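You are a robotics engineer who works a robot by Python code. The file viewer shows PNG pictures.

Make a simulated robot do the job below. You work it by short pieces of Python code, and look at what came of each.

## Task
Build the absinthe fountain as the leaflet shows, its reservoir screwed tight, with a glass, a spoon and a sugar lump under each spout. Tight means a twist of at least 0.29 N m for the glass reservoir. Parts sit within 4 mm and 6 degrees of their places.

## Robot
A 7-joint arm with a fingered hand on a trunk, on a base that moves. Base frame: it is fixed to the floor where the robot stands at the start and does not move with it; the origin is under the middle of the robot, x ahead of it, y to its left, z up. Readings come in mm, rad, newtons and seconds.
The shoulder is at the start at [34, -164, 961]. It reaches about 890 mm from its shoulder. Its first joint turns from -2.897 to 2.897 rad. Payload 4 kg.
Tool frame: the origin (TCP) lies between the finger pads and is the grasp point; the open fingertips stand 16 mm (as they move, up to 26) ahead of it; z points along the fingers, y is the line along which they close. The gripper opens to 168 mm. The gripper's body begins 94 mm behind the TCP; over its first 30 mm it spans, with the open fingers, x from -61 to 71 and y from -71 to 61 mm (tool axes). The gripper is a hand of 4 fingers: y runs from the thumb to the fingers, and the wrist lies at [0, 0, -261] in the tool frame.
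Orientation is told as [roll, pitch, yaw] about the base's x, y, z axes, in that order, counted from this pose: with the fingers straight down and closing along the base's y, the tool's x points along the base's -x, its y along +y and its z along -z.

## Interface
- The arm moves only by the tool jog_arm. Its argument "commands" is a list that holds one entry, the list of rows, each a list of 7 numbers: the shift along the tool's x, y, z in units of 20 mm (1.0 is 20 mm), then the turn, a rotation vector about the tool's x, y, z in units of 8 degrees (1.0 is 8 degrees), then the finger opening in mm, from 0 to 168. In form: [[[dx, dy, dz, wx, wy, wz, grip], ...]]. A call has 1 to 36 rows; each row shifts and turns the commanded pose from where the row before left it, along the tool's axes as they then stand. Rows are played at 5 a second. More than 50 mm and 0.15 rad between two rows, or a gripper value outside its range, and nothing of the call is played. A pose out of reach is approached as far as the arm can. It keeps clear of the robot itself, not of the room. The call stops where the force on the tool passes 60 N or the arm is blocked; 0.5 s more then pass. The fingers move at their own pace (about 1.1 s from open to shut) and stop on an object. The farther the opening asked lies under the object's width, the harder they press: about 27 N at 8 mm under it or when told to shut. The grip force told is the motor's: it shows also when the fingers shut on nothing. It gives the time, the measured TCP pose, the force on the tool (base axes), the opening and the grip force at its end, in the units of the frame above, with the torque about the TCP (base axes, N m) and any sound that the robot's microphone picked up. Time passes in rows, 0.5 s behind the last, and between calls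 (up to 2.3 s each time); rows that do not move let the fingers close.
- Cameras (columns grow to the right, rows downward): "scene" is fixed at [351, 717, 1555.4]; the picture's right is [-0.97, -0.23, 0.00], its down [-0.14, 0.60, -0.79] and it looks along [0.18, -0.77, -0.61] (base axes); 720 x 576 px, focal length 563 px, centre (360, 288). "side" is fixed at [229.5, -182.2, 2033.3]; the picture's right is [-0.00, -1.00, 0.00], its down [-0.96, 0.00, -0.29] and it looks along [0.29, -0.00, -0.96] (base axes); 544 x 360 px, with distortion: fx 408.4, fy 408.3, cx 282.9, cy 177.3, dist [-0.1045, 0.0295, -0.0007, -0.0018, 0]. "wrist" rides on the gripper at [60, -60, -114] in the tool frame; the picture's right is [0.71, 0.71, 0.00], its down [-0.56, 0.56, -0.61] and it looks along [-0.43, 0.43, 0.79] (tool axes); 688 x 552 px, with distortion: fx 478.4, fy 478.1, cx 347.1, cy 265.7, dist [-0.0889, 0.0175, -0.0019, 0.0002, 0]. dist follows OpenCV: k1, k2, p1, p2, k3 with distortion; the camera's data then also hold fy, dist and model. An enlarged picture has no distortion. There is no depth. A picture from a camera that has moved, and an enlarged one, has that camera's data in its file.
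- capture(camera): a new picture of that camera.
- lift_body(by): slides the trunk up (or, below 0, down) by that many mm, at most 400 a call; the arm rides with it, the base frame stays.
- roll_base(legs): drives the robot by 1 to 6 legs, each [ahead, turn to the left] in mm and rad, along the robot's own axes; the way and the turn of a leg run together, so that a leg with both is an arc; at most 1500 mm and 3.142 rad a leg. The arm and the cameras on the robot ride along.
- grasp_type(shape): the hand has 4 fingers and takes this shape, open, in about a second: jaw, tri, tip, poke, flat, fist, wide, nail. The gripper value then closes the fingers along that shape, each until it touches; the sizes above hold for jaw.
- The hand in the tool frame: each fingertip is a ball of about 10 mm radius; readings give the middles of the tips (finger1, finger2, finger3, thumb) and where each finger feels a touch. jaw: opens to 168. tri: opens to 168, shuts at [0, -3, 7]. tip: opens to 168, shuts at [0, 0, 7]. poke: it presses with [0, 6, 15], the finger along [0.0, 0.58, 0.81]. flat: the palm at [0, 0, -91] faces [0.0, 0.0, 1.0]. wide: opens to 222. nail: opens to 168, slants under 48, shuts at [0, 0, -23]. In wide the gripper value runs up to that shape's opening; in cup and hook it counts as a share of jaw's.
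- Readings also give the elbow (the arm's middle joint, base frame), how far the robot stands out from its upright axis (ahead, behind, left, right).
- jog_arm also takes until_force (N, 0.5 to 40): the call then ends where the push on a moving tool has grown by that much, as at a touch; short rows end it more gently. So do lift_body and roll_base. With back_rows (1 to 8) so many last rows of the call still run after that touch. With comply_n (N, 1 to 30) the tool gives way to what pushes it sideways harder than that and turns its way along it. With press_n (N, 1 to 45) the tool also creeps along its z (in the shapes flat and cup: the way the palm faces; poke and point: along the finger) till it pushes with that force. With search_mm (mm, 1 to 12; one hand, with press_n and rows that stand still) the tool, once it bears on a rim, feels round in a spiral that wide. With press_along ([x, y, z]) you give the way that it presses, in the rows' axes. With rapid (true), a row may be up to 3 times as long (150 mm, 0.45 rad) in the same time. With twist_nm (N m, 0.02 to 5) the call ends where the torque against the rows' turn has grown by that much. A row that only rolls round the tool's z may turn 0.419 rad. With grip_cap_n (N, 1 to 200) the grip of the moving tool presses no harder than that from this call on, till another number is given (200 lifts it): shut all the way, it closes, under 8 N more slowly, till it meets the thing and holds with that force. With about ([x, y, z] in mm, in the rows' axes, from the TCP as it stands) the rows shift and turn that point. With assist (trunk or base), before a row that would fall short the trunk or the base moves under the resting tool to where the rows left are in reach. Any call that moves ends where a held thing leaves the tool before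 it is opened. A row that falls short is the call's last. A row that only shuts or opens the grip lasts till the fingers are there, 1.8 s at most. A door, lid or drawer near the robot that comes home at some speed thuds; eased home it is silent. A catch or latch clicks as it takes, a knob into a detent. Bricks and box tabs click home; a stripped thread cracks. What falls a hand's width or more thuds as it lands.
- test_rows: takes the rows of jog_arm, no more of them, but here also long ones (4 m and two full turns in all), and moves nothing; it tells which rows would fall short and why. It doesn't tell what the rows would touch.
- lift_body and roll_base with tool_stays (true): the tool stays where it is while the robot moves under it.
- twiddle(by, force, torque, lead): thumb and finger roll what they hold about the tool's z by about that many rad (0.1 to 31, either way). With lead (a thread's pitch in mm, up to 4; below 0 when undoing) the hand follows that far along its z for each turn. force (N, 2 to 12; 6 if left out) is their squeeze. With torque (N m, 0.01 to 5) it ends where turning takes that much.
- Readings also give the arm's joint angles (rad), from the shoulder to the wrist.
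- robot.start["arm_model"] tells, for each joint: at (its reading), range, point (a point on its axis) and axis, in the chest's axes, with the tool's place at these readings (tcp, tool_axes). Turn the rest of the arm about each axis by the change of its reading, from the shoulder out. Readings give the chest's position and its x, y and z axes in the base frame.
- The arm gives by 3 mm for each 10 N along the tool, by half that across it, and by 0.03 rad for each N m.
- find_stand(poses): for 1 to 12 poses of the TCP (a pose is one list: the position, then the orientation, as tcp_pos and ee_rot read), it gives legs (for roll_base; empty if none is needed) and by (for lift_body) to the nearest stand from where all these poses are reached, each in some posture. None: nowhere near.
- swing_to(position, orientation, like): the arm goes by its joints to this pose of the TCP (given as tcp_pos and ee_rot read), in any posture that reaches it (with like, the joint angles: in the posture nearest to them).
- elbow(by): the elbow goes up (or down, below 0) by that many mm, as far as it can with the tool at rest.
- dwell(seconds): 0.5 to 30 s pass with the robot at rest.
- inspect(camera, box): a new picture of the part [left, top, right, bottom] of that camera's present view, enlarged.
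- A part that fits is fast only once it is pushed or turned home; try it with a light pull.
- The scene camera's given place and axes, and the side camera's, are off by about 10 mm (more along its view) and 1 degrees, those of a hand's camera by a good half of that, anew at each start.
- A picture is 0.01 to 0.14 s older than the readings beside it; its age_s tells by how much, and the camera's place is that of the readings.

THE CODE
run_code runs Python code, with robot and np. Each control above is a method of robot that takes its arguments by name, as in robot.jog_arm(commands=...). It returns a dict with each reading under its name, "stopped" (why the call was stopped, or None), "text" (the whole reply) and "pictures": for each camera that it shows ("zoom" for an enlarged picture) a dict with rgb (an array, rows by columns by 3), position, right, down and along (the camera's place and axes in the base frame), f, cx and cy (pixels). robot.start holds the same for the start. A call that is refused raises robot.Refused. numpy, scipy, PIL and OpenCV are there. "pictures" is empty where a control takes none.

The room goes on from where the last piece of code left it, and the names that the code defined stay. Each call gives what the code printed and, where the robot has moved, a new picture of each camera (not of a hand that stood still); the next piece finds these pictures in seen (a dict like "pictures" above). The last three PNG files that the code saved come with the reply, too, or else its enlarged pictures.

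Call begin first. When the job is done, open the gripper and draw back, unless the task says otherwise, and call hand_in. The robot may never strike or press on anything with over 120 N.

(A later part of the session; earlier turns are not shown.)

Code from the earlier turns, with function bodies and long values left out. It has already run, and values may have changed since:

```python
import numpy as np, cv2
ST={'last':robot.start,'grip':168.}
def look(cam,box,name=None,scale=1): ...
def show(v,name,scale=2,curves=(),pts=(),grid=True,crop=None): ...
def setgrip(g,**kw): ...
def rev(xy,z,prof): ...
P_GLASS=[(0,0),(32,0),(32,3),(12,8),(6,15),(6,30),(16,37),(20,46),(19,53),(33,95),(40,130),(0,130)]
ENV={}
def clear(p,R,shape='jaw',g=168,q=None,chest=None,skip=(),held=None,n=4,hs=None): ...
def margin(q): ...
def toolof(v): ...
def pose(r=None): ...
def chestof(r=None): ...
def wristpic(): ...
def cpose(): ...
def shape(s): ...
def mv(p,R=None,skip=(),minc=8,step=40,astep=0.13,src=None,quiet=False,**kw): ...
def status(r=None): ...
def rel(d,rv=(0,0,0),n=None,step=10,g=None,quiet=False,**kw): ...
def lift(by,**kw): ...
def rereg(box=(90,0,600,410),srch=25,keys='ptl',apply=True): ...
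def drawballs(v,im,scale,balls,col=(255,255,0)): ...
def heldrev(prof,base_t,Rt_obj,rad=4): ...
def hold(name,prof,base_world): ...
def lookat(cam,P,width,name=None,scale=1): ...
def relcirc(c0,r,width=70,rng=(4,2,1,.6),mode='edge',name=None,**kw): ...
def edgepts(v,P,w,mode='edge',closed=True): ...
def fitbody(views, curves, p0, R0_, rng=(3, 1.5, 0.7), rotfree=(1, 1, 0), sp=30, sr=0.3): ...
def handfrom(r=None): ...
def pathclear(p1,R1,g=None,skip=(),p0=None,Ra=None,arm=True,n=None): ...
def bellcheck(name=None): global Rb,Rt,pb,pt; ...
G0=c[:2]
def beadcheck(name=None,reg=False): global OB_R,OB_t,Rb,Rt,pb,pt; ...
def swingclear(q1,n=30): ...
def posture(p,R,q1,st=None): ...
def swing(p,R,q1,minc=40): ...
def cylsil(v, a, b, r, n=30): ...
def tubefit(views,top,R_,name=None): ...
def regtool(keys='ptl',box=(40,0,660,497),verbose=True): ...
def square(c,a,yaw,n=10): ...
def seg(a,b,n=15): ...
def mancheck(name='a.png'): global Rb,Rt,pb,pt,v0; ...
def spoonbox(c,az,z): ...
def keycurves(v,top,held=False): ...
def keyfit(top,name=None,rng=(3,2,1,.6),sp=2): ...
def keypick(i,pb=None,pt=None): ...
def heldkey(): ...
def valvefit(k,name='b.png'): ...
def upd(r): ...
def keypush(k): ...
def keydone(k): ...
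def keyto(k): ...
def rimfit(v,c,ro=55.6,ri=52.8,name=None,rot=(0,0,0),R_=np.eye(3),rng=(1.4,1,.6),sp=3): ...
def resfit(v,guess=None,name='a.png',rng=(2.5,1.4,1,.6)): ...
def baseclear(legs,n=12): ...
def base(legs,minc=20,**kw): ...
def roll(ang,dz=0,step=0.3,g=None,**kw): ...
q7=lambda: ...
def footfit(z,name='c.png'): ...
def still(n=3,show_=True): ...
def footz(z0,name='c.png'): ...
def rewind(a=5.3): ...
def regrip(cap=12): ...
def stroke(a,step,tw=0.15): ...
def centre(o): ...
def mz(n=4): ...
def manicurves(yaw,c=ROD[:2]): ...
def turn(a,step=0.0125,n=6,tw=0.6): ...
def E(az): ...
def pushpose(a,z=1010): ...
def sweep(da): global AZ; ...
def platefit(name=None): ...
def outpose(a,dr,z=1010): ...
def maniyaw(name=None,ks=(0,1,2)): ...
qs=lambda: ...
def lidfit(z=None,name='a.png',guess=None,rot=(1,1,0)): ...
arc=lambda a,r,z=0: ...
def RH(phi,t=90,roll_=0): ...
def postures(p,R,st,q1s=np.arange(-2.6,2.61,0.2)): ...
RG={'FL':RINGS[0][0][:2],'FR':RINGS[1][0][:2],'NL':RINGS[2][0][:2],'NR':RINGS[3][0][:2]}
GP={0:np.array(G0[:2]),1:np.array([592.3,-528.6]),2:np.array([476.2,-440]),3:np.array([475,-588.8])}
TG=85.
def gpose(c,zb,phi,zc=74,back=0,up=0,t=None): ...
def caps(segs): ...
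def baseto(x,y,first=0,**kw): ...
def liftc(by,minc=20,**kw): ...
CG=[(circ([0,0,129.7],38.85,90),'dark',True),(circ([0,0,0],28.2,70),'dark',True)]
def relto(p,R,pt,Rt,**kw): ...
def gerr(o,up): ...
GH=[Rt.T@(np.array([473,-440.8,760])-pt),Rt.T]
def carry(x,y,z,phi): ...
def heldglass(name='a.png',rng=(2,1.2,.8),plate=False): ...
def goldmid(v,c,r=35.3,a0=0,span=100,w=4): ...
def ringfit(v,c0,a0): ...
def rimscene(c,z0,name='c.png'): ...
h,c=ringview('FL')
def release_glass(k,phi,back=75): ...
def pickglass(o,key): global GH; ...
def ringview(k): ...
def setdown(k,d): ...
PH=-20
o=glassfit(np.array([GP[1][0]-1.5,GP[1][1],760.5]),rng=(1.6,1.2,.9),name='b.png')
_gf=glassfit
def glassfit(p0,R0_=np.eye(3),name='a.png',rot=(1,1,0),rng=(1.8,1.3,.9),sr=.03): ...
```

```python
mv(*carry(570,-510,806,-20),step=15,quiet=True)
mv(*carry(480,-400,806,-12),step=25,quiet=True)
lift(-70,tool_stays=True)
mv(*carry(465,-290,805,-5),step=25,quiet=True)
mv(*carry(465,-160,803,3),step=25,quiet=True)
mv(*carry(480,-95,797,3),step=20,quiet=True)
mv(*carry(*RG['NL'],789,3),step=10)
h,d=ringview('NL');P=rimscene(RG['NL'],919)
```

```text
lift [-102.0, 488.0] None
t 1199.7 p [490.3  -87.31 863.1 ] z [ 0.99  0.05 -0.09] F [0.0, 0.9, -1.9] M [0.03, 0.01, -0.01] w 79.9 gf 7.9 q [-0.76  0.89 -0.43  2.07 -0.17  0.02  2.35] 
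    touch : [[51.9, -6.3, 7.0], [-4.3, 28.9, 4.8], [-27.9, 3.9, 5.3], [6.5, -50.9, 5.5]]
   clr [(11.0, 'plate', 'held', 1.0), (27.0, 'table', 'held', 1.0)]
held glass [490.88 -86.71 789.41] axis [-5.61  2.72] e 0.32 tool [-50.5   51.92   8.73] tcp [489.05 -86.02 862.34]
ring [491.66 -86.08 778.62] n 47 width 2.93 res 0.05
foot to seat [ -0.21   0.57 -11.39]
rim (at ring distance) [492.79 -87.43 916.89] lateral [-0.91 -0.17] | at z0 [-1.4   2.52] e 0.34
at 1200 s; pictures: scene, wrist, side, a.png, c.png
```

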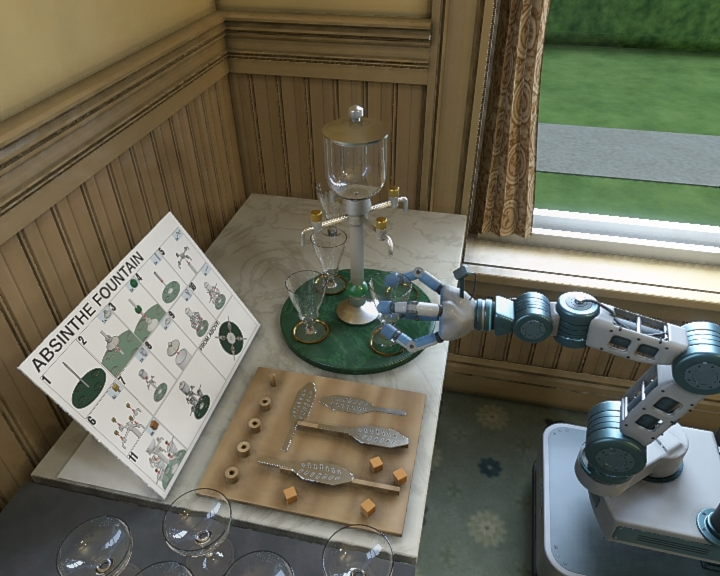

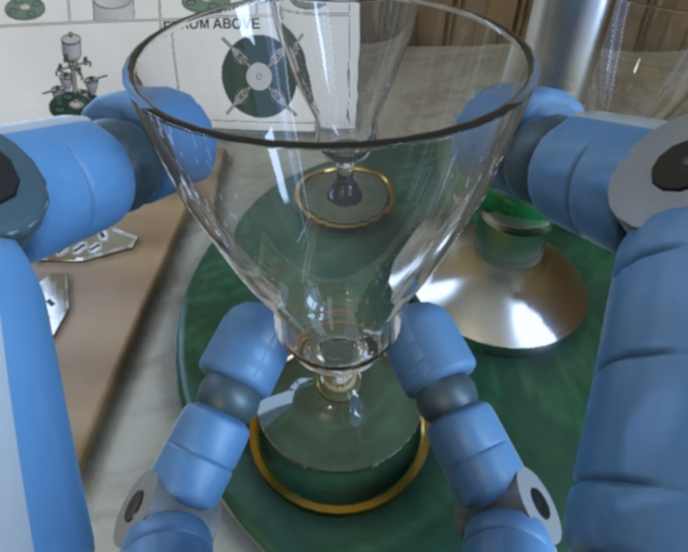

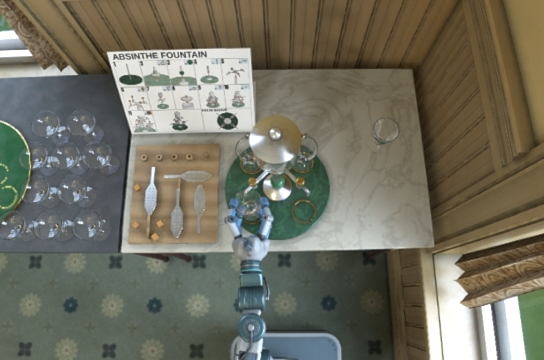

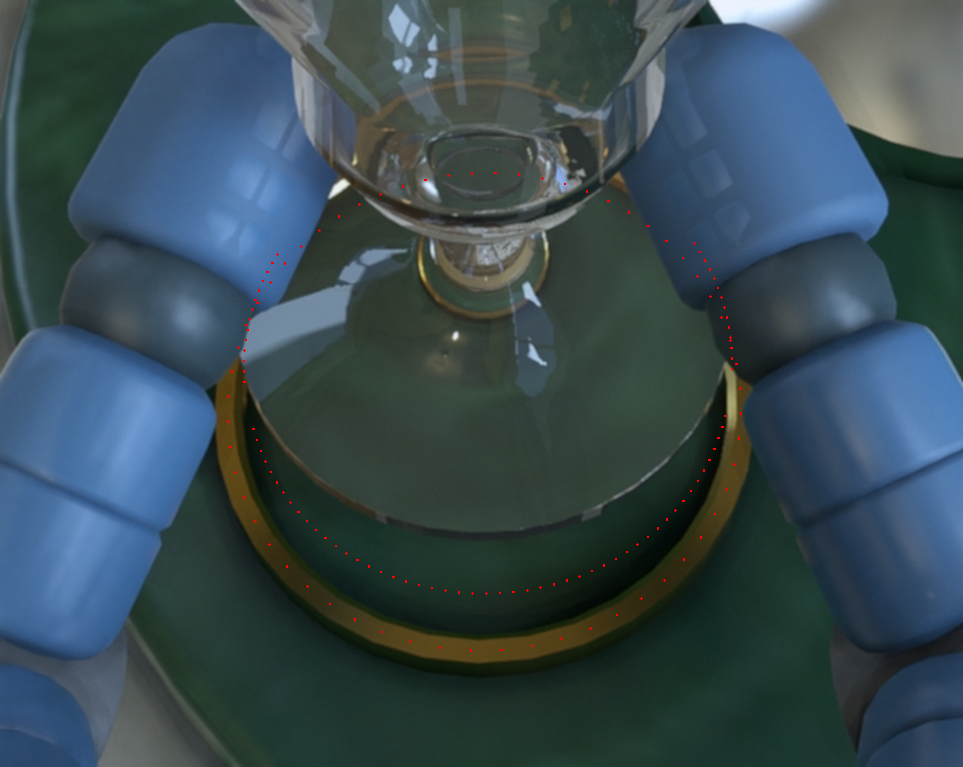

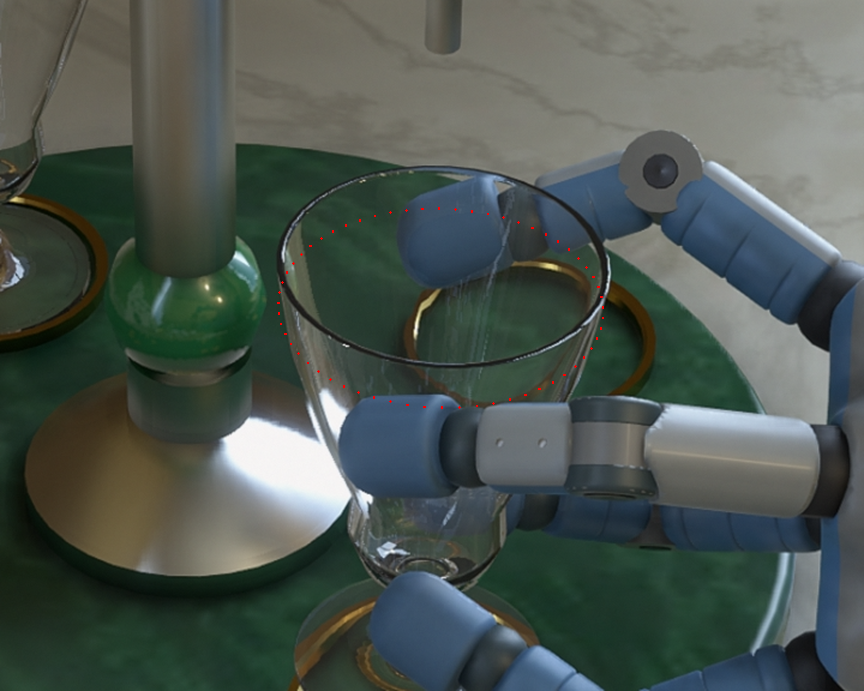

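```python
pt,Rt=cpose();GH[0]=np.array([-51.58,52.99,10.67])+Rt.T@[0,0,11];GH[1]=Rt.T
h=heldglass('b.png',rng=(3,2,1.2,.8),plate=True)
h,d=ringview('NL');P=rimscene(RG['NL'],930)
print(ST['last']['fingertips'])
```

```text
held glass [494.88 -86.61 797.24] axis [-31.15   1.96] e 0.13 tool [-44.68  46.18  11.97] tcp [489.05 -86.02 862.34]
held glass [494.84 -86.54 797.24] axis [-30.97   0.78] e 0.15 tool [-44.73  46.14  11.93] tcp [489.05 -86.02 862.34]
ring [491.63 -86.07 778.7 ] n 44 width 2.85 res 0.05
foot to seat [ -4.2    0.41 -19.14]
rim (at ring distance) [492.87 -87.41 929.34] lateral [-0.84 -0.15] | at z0 [-1.   0.7] e 0.26
[[56.0, 0.7, 6.2], [0.1, 35.1, 4.9], [-34.5, -0.3, 4.9], [0.1, -55.3, 6.0]]
at 1200 s; pictures: b.png, a.png, c.png
```

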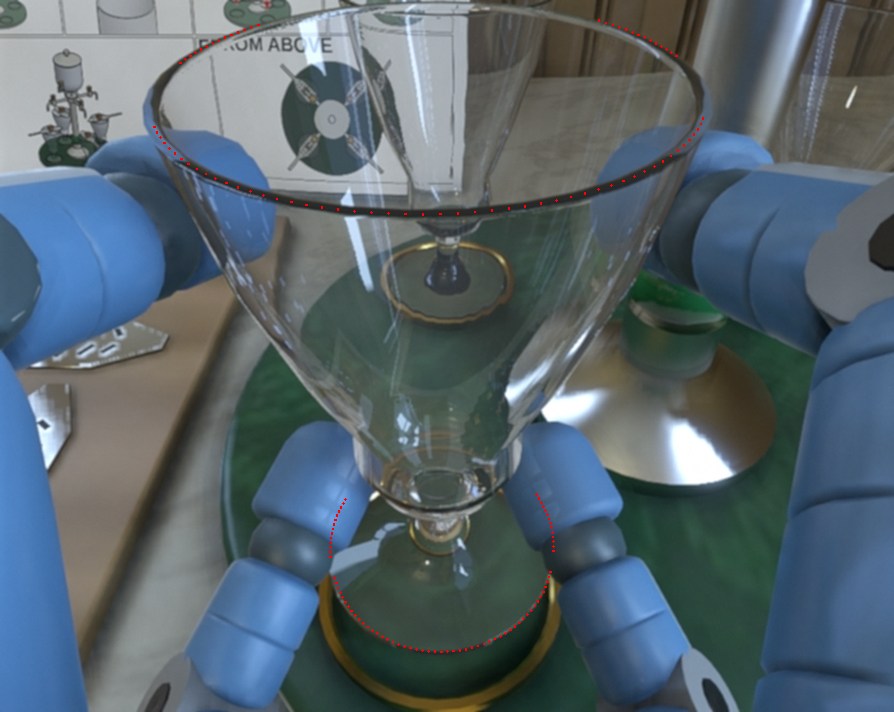

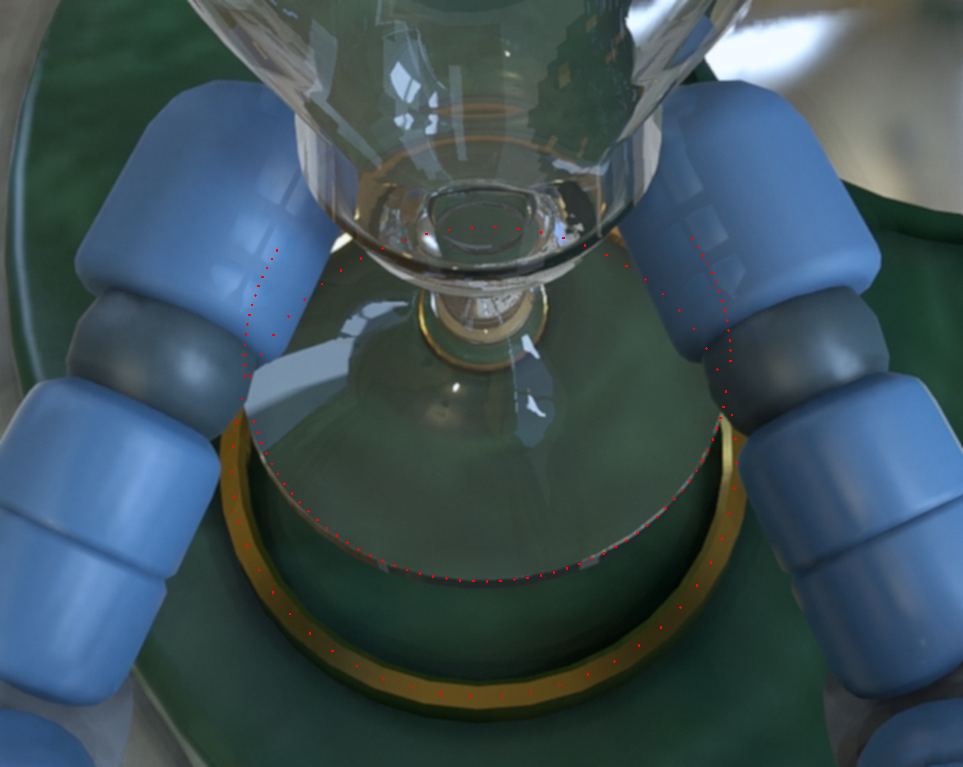

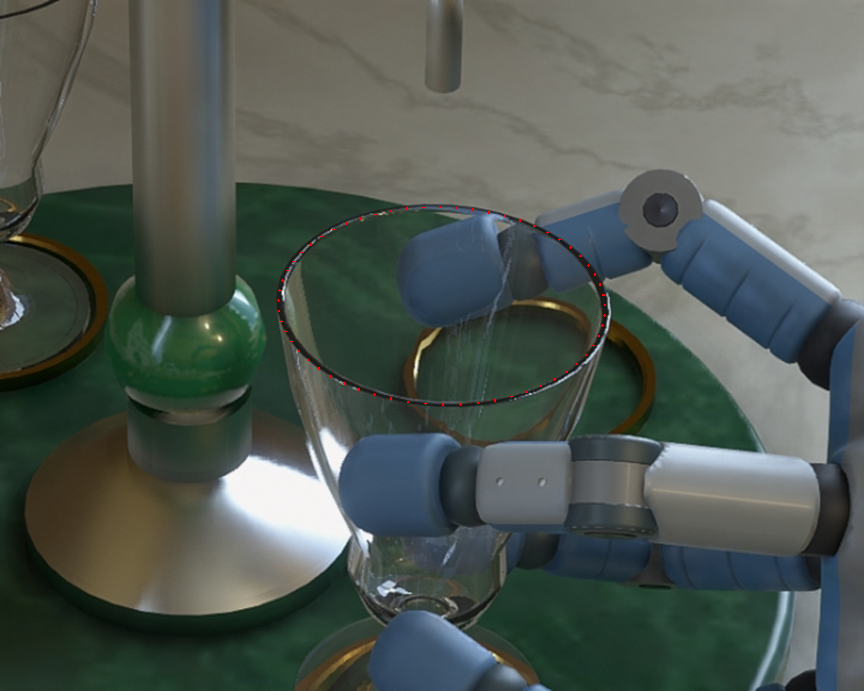

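```python
status()
```

```text
t 1199.7 p [490.3  -87.31 863.1 ] z [ 0.99  0.05 -0.09] F [0.0, 0.9, -1.9] M [0.03, 0.01, -0.01] w 79.9 gf 7.9 q [-0.76  0.89 -0.43  2.07 -0.17  0.02  2.35] 
    touch : [[51.9, -6.3, 7.0], [-4.3, 28.9, 4.8], [-27.9, 3.9, 5.3], [6.5, -50.9, 5.5]]
at 1200 s; pictures: none, as the robot has not moved
```

```python
h,d=ringview('NL')
print(ST['last']['fingertips'])
c=look('scene');show(c,'b.png',1.3)
```

```text
held glass [494.83 -86.55 797.25] axis [-30.83   1.42] e 0.14 tool [-44.72  46.14  11.92] tcp [489.05 -86.02 862.34]
ring [491.61 -86.07 778.77] n 44 width 2.90 res 0.04
foot to seat [ -4.21   0.42 -19.07]
[[56.0, 0.7, 6.2], [0.1, 35.1, 4.9], [-34.5, -0.3, 4.9], [0.1, -55.3, 6.0]]
Traceback (most recent call last):
  File "code184", line 3, in <module>
    c=look('scene');show(c,'b.png',1.3)
TypeError: look() missing 1 required positional argument: 'box'
at 1200 s; pictures: a.png
```

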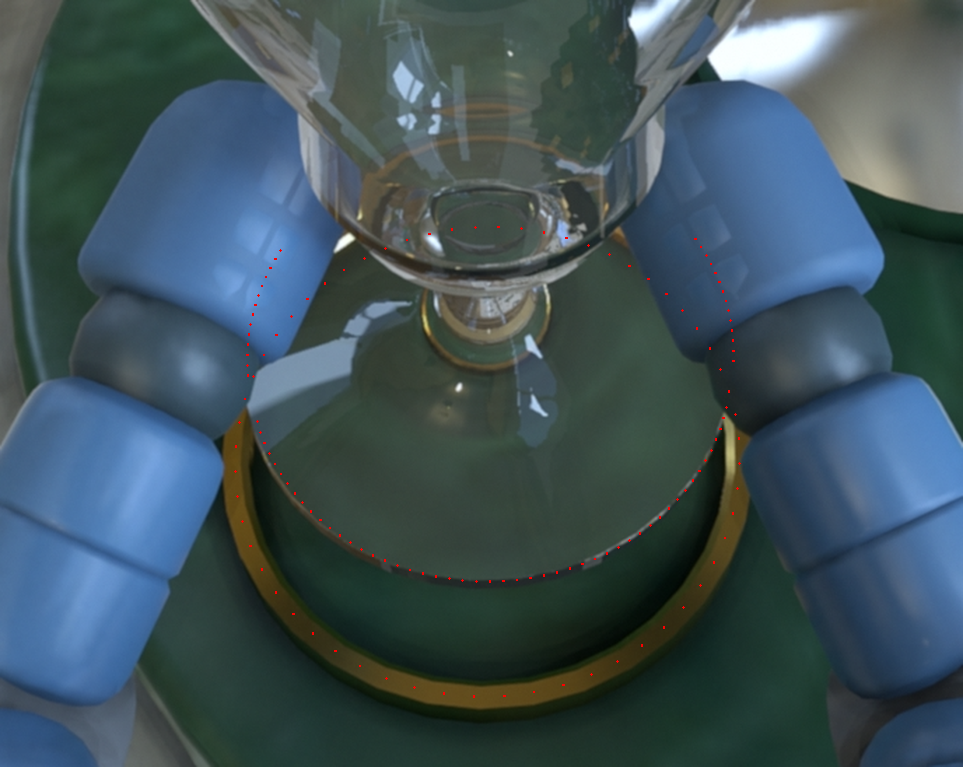

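```python
ST['held']=heldrev(P_GLASS,GH[0],GH[1])
rel([-1.5,0.3,-4],rv=(0.0014,0.031,0),n=3,quiet=True);still(2)
h,d=ringview('NL')
p,R=pose()
held=ST['held'];ST['held']=None
for g in (80,100,110,120,127,134,144):
    print(g,clear(p+d,R,g=g,skip=('gNL',))[:3])
ST['held']=held
```

```text
t 1201.1 p [488.5  -86.51 859.1 ] z [ 0.99  0.05 -0.13] F [-0.13, -0.11, -1.97] M [0.02, 0.0, -0.01] w 79.9 gf 7.7 q [-0.76  0.89 -0.43  2.05 -0.17  0.08  2.35] 
    touch : [[52.2, -6.2, 5.7], [-4.0, 29.2, 5.0], [-27.7, 3.8, 5.2], [6.0, -52.0, 6.2]]
held glass [491.86 -85.59 792.9 ] axis [ 3.12 -0.55] e 0.15 tool [-44.68  46.2   11.86] tcp [488.33 -85.15 858.16]
ring [493.23 -84.93 778.69] n 43 width 2.80 res 0.05
foot to seat [  0.38   0.6  -14.81]
80 [(9.2, 'plate', 'f2p'), (25.2, 'table', 'f2p'), (45.2, 'bell', 'f2t')]
100 [(6.9, 'plate', 'f2p'), (22.9, 'table', 'f2p'), (39.9, 'bell', 'f2t')]
110 [(6.1, 'plate', 'f2p'), (22.1, 'table', 'f2p'), (37.7, 'bell', 'f2t')]
120 [(5.4, 'plate', 'f2p'), (21.4, 'table', 'f2p'), (35.7, 'bell', 'f2t')]
127 [(3.3, 'plate', 'f2t'), (19.3, 'table', 'f2t'), (34.6, 'bell', 'f2t')]
134 [(1.1, 'plate', 'f2t'), (17.1, 'table', 'f2t'), (33.7, 'bell', 'f2t')]
144 [(-2.2, 'plate', 'f2t'), (13.8, 'table', 'f2t'), (32.6, 'bell', 'f2t')]
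at 1201 s; pictures: scene, wrist, side, a.png
```

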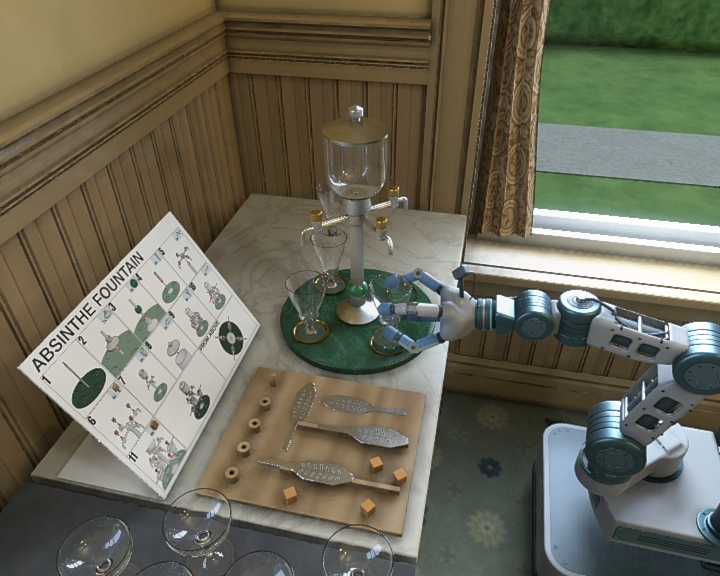

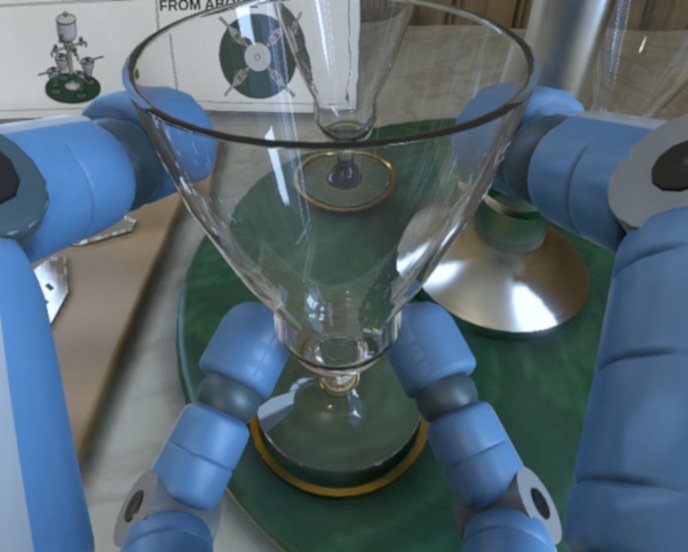

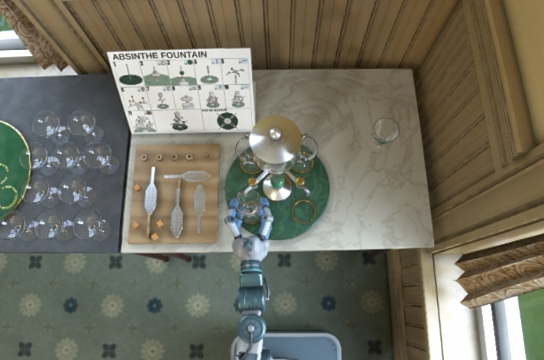

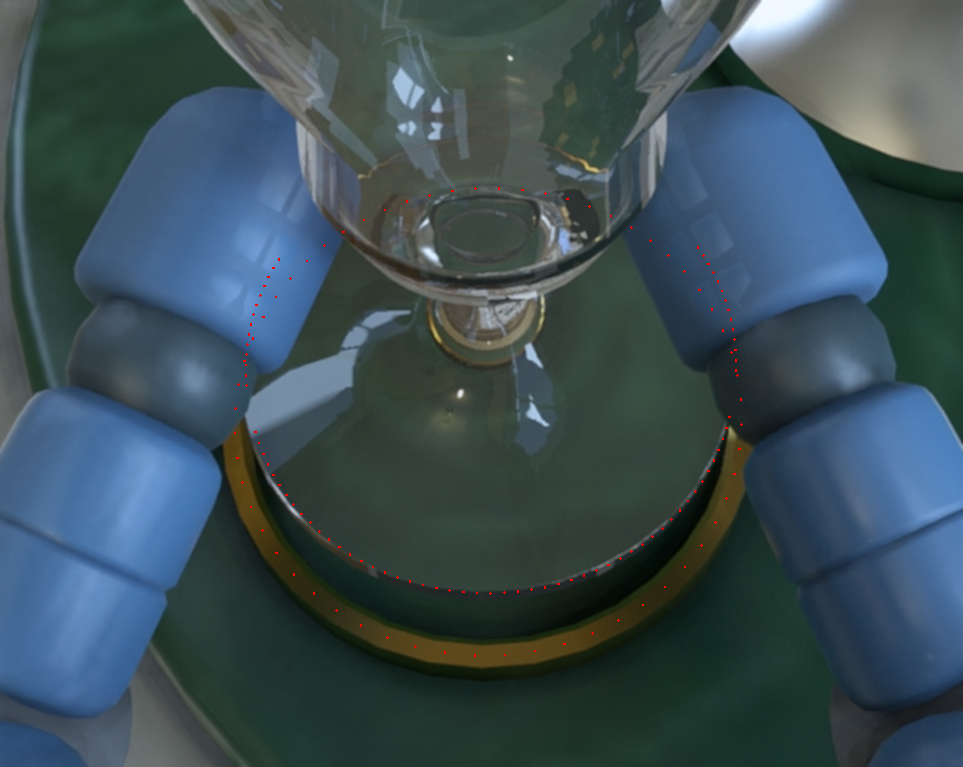

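```python
P=setdown('NL',d);status()
```

```text
held glass [490.87 -85.78 785.43] axis [ 7.91 -4.28] e 0.09 tool [-45.16  45.89  10.96] tcp [488.26 -85.85 850.69]
ring [492.54 -86.19 779.52] n 33 width 2.90 res 0.05
foot to seat [ 0.68 -0.48 -6.51]
t 1207.1 p [491.2  -85.61 842.3 ] z [ 0.99  0.05 -0.13] F [0.0, 0.07, -1.64] M [0.02, -0.02, 0.01] w 79.9 gf 8.1 q [-0.77  0.89 -0.42  2.1  -0.17  0.02  2.34] 
    touch : [[51.5, -5.9, 5.9], [-3.7, 29.1, 5.1], [-28.2, 3.7, 5.2], [6.2, -50.6, 6.1]]
t 1208.6 p [490.5  -86.61 841.8 ] z [ 0.99  0.05 -0.13] F [-0.2, 0.6, 0.0] M [0.0, -0.05, 0.01] w 79.9 gf 7.8 q [-0.76  0.89 -0.42  2.11 -0.17  0.01  2.34] STOP: stopped in row 4: the force on the tool changed by as much as was asked; the commanded pose now lies on the row's line, as far along as the tool got
    touch : [[52.7, -6.4, 6.0], [-4.7, 29.6, 4.9], [-28.2, 4.0, 5.0], [5.4, -50.8, 6.3]]
    stopped in row 4 : the force on the tool changed by as much as was asked; the commanded pose now lies on the row's line, as far along as the tool got
t 1209.3 p [490.5  -86.61 841.8 ] z [ 0.99  0.05 -0.13] F [-0.11, -0.33, -0.13] M [0.0, -0.09, -0.03] w 79.9 gf 7.8 q [-0.76  0.89 -0.42  2.11 -0.17  0.01  2.34] 
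    touch : [[52.0, -6.2, 6.6], [-4.1, 28.9, 4.9], [-27.6, 4.7, 5.1], [5.8, -50.3, 5.7]]
held glass [491.29 -86.92 776.18] axis [ 3.58 -1.37] e 0.11 tool [-44.92  45.8   11.1 ] tcp [488.41 -86.75 841.22]
ring [491.69 -86.56 778.28] n 27 width 3.10 res 0.04
foot to seat [-0.6   0.29  1.49]
rim (at ring distance) [494.65 -87.08 908.6 ] lateral [0.95 0.18] | at z0 [ 1.16 -0.96] e 0.12
t 1209.3 p [490.5  -86.61 841.8 ] z [ 0.99  0.05 -0.13] F [-0.11, -0.33, -0.13] M [0.0, -0.09, -0.03] w 79.9 gf 7.8 q [-0.76  0.89 -0.42  2.11 -0.17  0.01  2.34] 
    touch : [[52.0, -6.2, 6.6], [-4.1, 28.9, 4.9], [-27.6, 4.7, 5.1], [5.8, -50.3, 5.7]]
at 1209 s; pictures: scene, wrist, side, a.png, c.png
```

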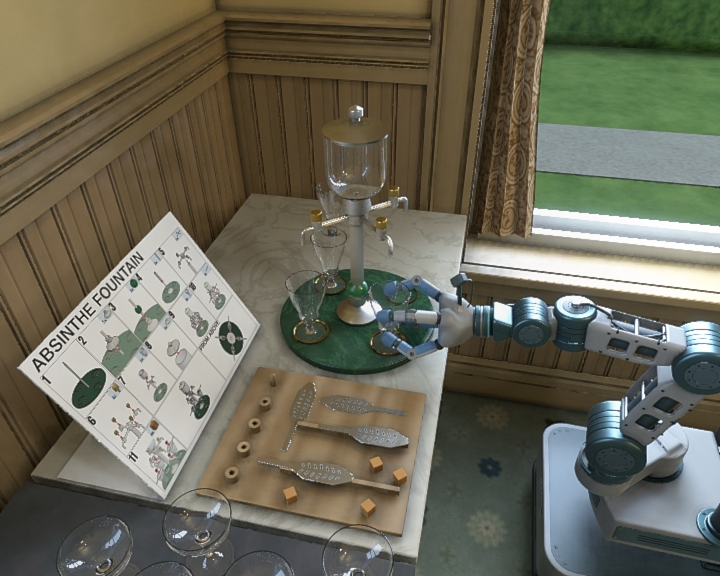

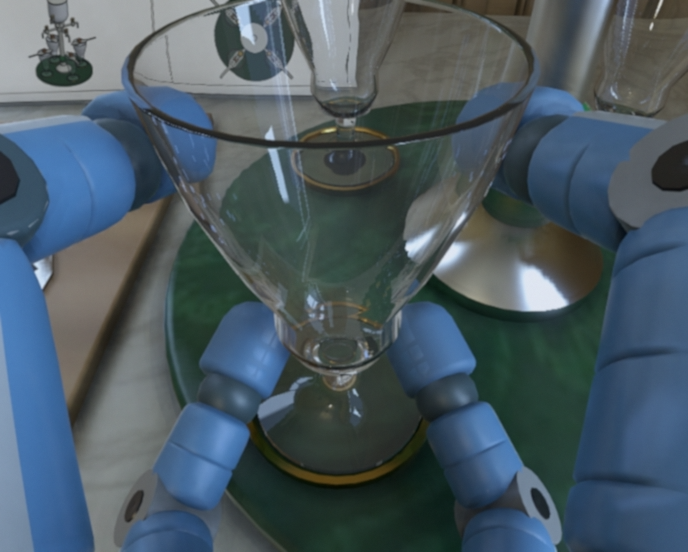

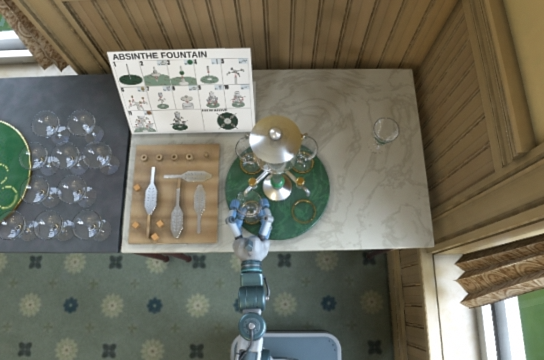

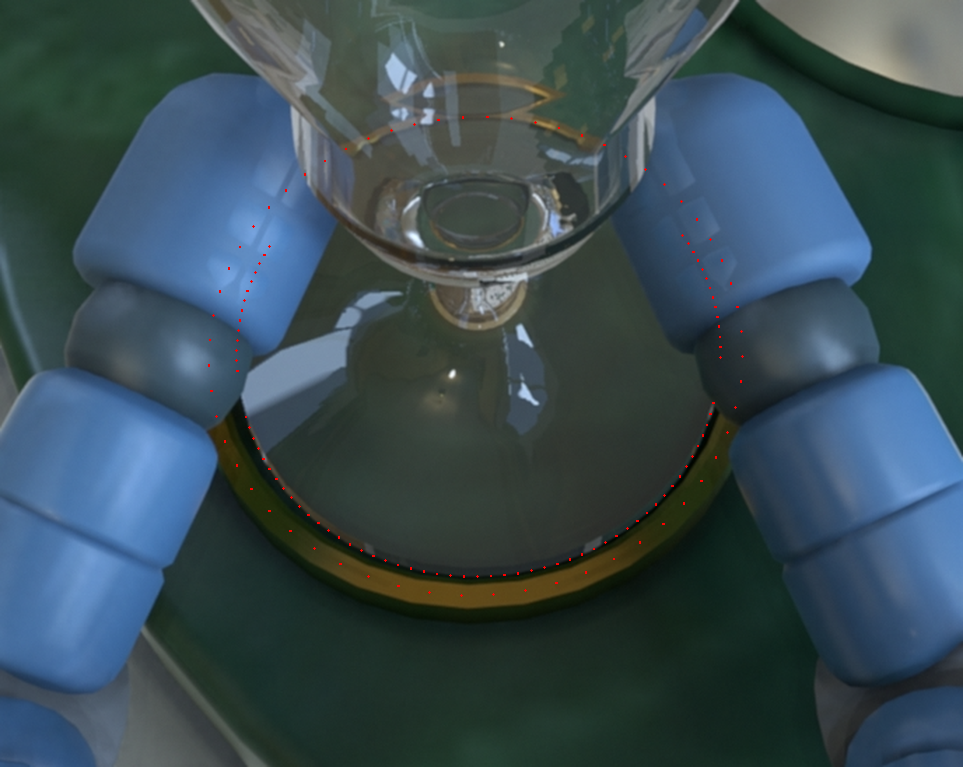

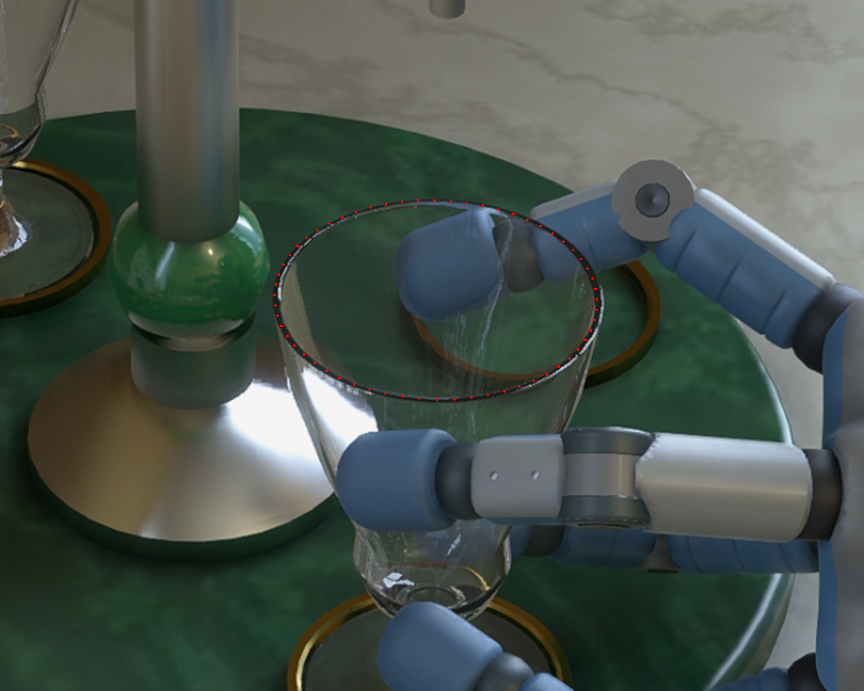

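```python
def release_low(k,phi,back=75):
    pt,Rt=pose();lat=E(phi+90);off=(Rt@(GH[0]+GH[1][:,2]*110))@lat
    setgrip(118);ST['held']=None;ENV['g'+k]=rev(RG[k],778,P_GLASS)
    rel(lat*off+[0,0,4],n=2,quiet=True);setgrip(128)
    rel([0,0,5],n=2,quiet=True);setgrip(136)
    rel([0,0,6],n=2,quiet=True);setgrip(144)
    rel([0,0,8],n=2,quiet=True)
    p,R=pose();print(off,clear(p,R,q=np.array(ST['last']['joint angles']),hs=handfrom()))
    mv(p-E(phi)*back,step=10,minc=3,until_force=3)
release_low('NL',3)
rimscene(RG['NL'],907.7)
```

```text
-0.6368095344967712 [(11.1, 'gNL', 'tht'), (18.5, 'plate', 'f2t'), (34.5, 'table', 'f2t'), (35.8, 'bell', 'f2t')]
t 1218.7 p [415.  -90.  863.4] z [ 0.99  0.05 -0.13] F [-1.0, 0.2, -0.3] M [-0.01, 0.04, 0.03] w 144.5 gf 0.1 q [-0.69  0.94 -0.74  2.22 -0.29  0.21  2.39] 
   clr [(11.2, 'gNL', 'tht', 0.14), (18.5, 'plate', 'f2t', 0.14)]
rim (at ring distance) [495.29 -86.96 907.89] lateral [1.58 0.3 ] | at z0 [1.63 0.06] e 0.14
at 1219 s; pictures: scene, wrist, side, c.png
```

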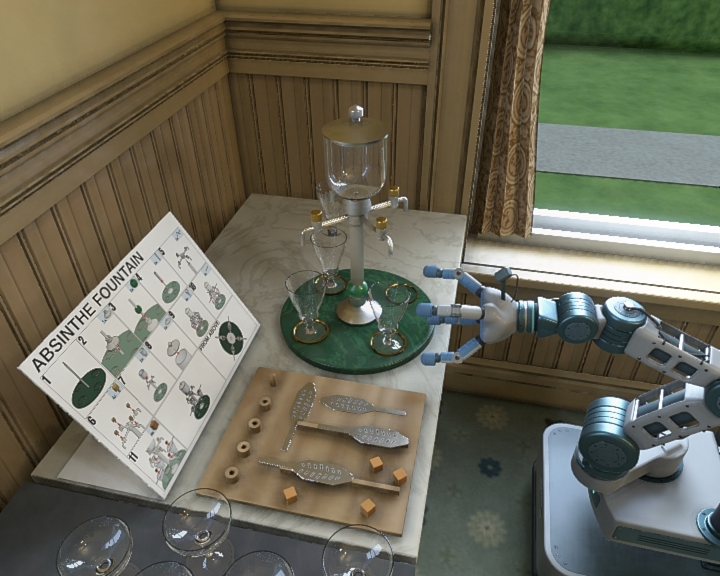

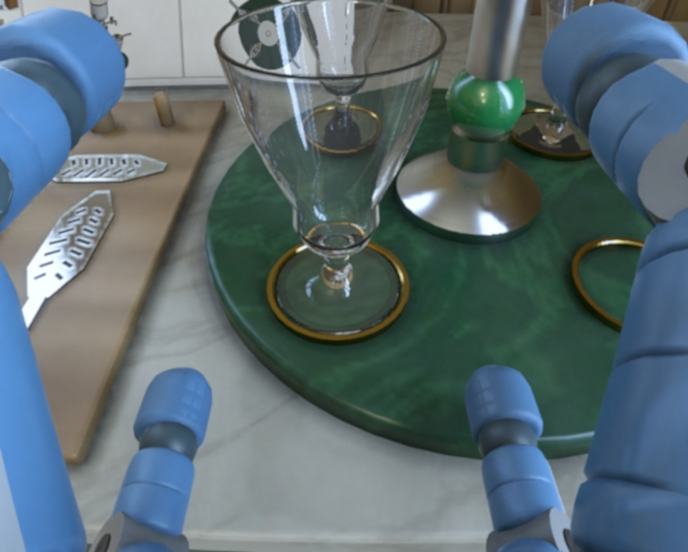

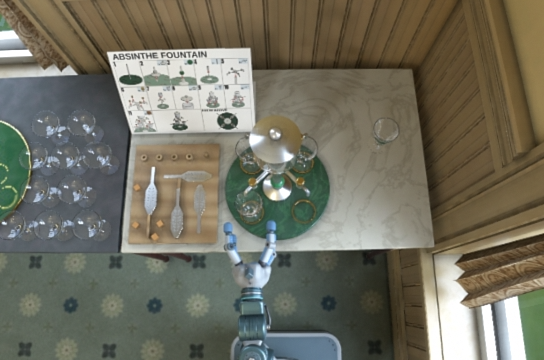

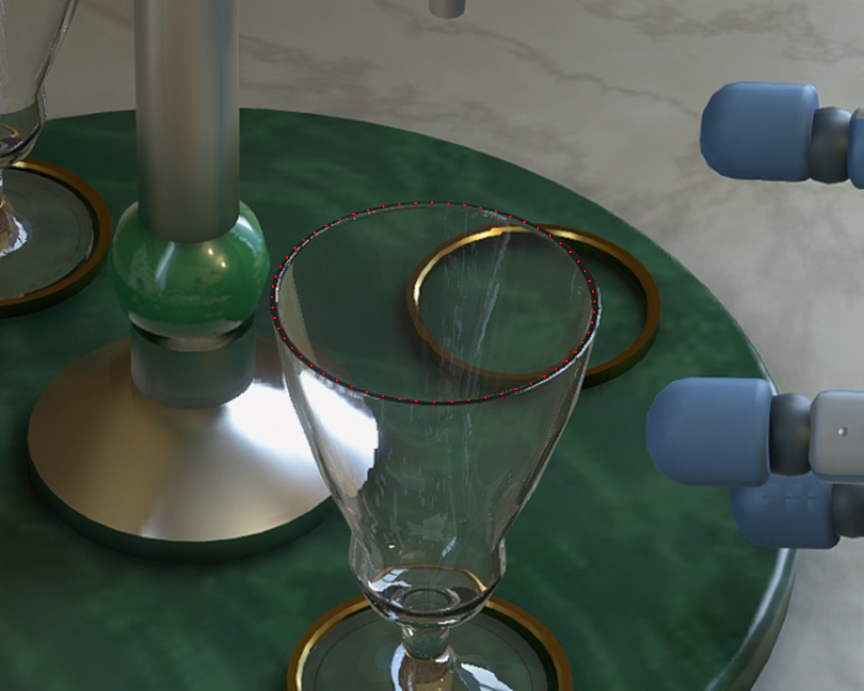

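```python
print(G0,GP,TG)
PH=-15
p,R=pose()
mv([385,-200,885],RH(0,TG),quiet=True)
mv([400,-400,885],RH(-10,TG),quiet=True)
mv(*gpose(G0,762,PH,back=85,up=40));setgrip(150)
o=glassfit(np.array([G0[0]-1.5,G0[1],760.5]))
```

```text
[ 729.53 -502.2 ] {0: array([ 729.53, -502.2 ]), 1: array([ 592.3, -528.6]), 2: array([ 476.2, -440. ]), 3: array([ 475. , -588.8])} 85.0
t 1223.2 p [ 643.35 -477.63  885.9 ] z [ 0.96 -0.26 -0.09] F [0.2, 0.2, -0.1] M [0.01, 0.01, -0.01] w 144.6 gf 0.1 q [ 0.2   0.35  0.22  1.33 -0.29  0.11  2.37] 
   clr [(53.9, 'table', 'f3t', 0.73), (59.7, 'plate', 'f3t', 0.36)]
glass [ 723.79 -500.75  763.62] axis [-4.85 11.84] e 0.18 | tcp [ 642.31 -477.39  884.7 ] tool axis [ 0.96 -0.26 -0.09]
at 1224 s; pictures: scene, wrist, side, a.png
```

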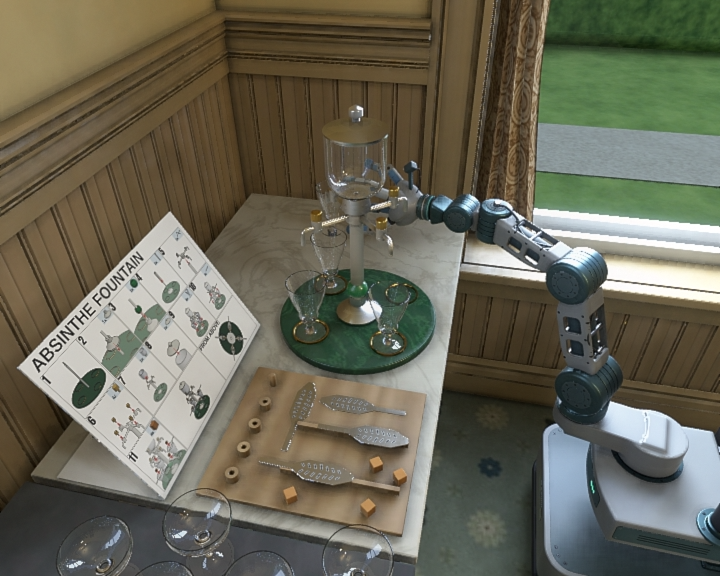

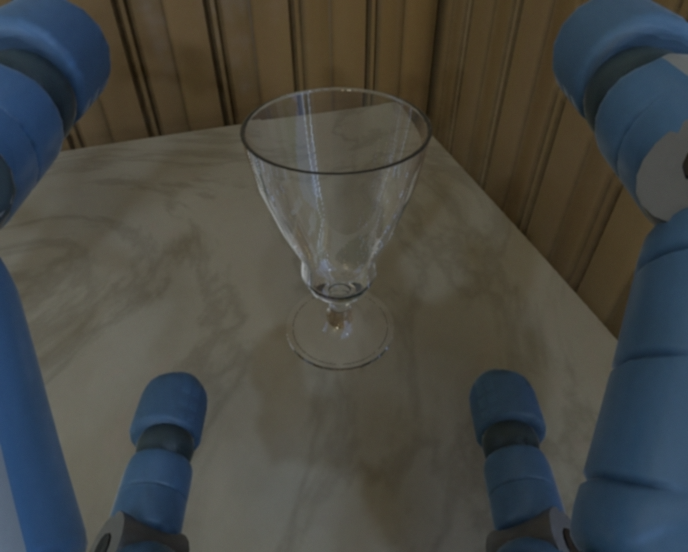

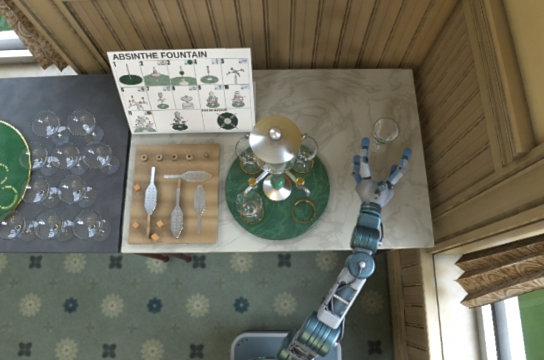

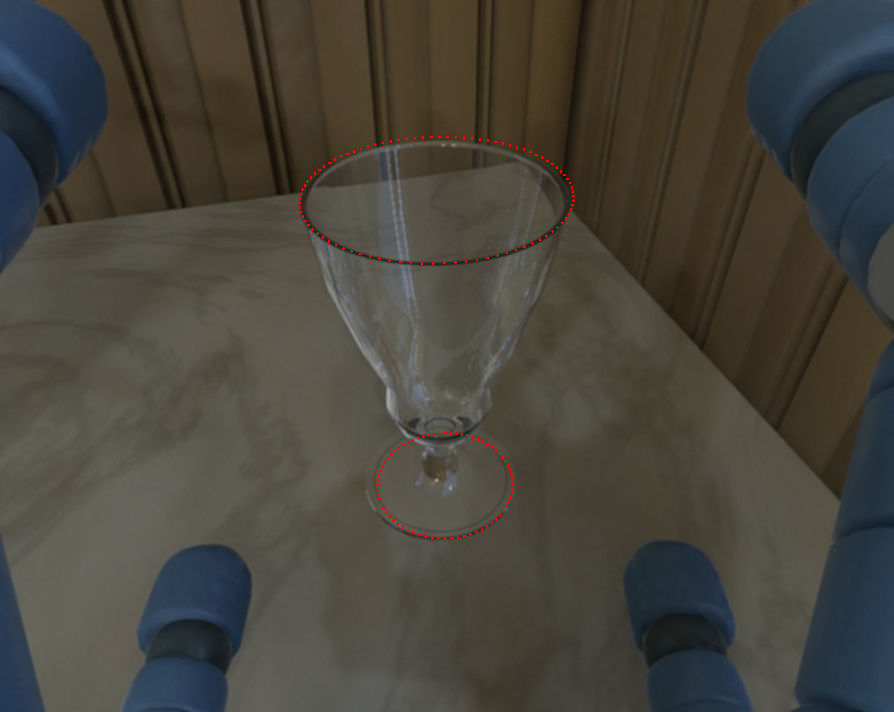

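```python
o=glassfit(np.array([G0[0]-1.5,G0[1]+1.5,760.5]),rng=(1.2,1.0,.8),sr=.01)
```

```text
glass [ 728.86 -500.07  761.66] axis [-16.07   3.46] e 0.12 | tcp [ 642.31 -477.39  884.7 ] tool axis [ 0.96 -0.26 -0.09]
at 1224 s; pictures: a.png
```

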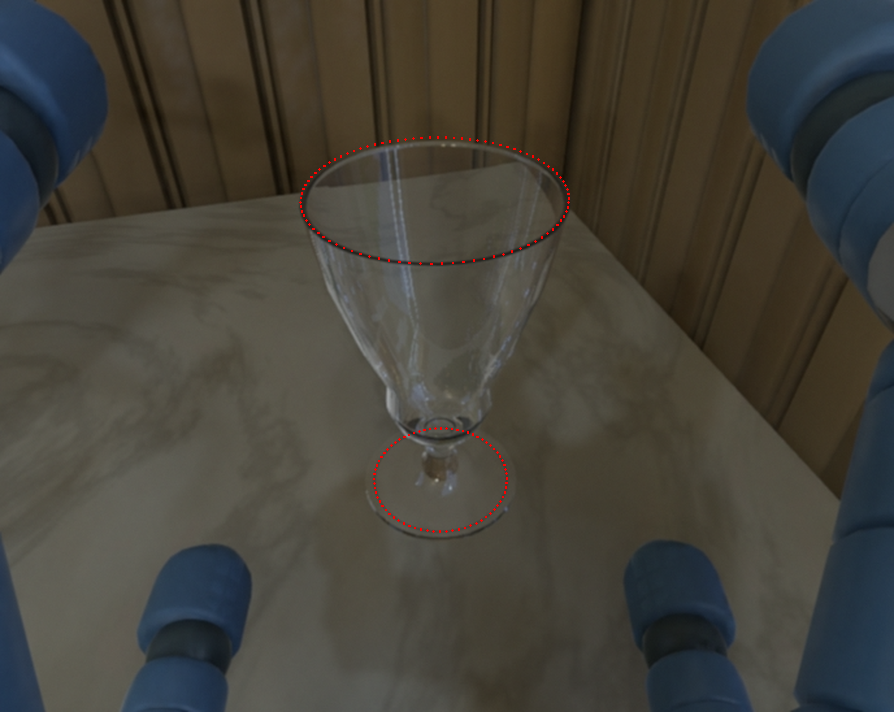

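```python
print([(c[0].shape,np.hypot(*c[0][0,:2]),c[0][0,2],c[1],c[2]) for c in CG])
CG_old=CG
a0=np.radians(PH+180)
CG=[(arc(np.radians(np.linspace(-100,100,60))+a0,38.85,129.7),'dark',False)]+CG_old[1:]
o=glassfit(np.array([G0[0]-1.5,G0[1]+1.8,761]),rng=(1.2,1.0,.8),sr=.01)
print(gerr(o,30))
```

```text
[((90, 3), np.float64(38.85), np.float64(129.7), 'dark', True), ((70, 3), np.float64(28.2), np.float64(0.0), 'dark', True)]
glass [ 729.34 -500.23  760.92] axis [-13.21   3.13] e 0.08 | tcp [ 642.31 -477.39  884.7 ] tool axis [ 0.96 -0.26 -0.09]
[ 81.03 -21.27 -19.34]
at 1224 s; pictures: a.png
```

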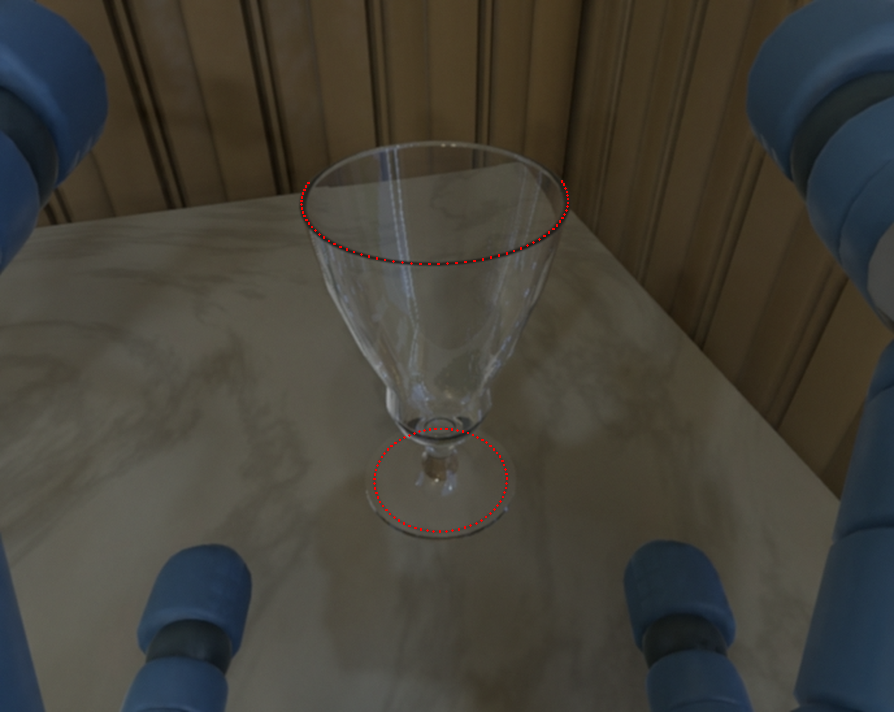

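```python
gpose.__defaults__=(75.5,0,0,None)
_g2=glassfit
def glassfit(p0,R0_=np.eye(3),name='a.png',rot=(1,1,0),rng=(1.5,1.2,.8),sr=.012): return _gf(p0,R0_,name,rot,rng,sr)
h=pickglass(o,'glass0');status()
```

```text
glass [ 729.72 -500.36  760.65] axis [-7.07  2.28] e 0.09 | tcp [ 722.87 -500.26  866.92] tool axis [ 0.96 -0.25 -0.09]
glass [ 728.72 -498.85  759.62] axis [-8.83 -0.52] e 0.07 | tcp [ 722.09 -496.9   845.52] tool axis [ 0.96 -0.25 -0.08]
err [ 1.02 -0.71  0.03]
glass [ 729.76 -500.17  759.98] axis [-9.36  2.82] e 0.07 | tcp [ 724.71 -499.73  835.98] tool axis [ 0.96 -0.26 -0.09]
err [-0.61  1.1  -0.06]
t 1238.8 p [ 726.18 -499.13  836.1 ] z [ 0.96 -0.26 -0.09] F [-0.23, 0.12, -0.27] M [0.01, 0.0, -0.01] w 86.0 gf 7.7 q [ 0.23  0.25  0.57  0.99 -0.22  0.1   2.36] 
    touch : [[57.5, -6.3, 6.6], [-4.1, 30.9, 6.9], [-30.1, 4.0, 6.0], [6.4, -56.7, 4.7]]
[[61.2, 0.2, 7.2], [-0.1, 36.4, 7.9], [-35.7, 0.3, 6.0], [0.3, -60.2, 7.5]]
t 1241.3 p [ 726.78 -500.43  856.5 ] z [ 0.96 -0.26 -0.09] F [-0.05, 0.09, -1.98] M [0.03, 0.02, -0.03] w 86.0 gf 7.8 q [ 0.25  0.22  0.59  0.88 -0.21  0.18  2.38] 
    touch : [[56.7, -6.4, 7.3], [-5.2, 31.1, 6.9], [-30.2, 3.8, 6.0], [5.5, -56.3, 3.9]]
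held glass [ 728.57 -500.61  781.86] axis [0.54 1.21] e 0.09 tool [-52.15  52.72   9.42] tcp [ 725.62 -499.66  856.54]
t 1241.3 p [ 726.78 -500.43  856.5 ] z [ 0.96 -0.26 -0.09] F [-0.05, 0.09, -1.98] M [0.03, 0.02, -0.03] w 86.0 gf 7.8 q [ 0.25  0.22  0.59  0.88 -0.21  0.18  2.38] 
    touch : [[56.7, -6.4, 7.3], [-5.2, 31.1, 6.9], [-30.2, 3.8, 6.0], [5.5, -56.3, 3.9]]
at 1241 s; pictures: scene, wrist, side, a.png
```

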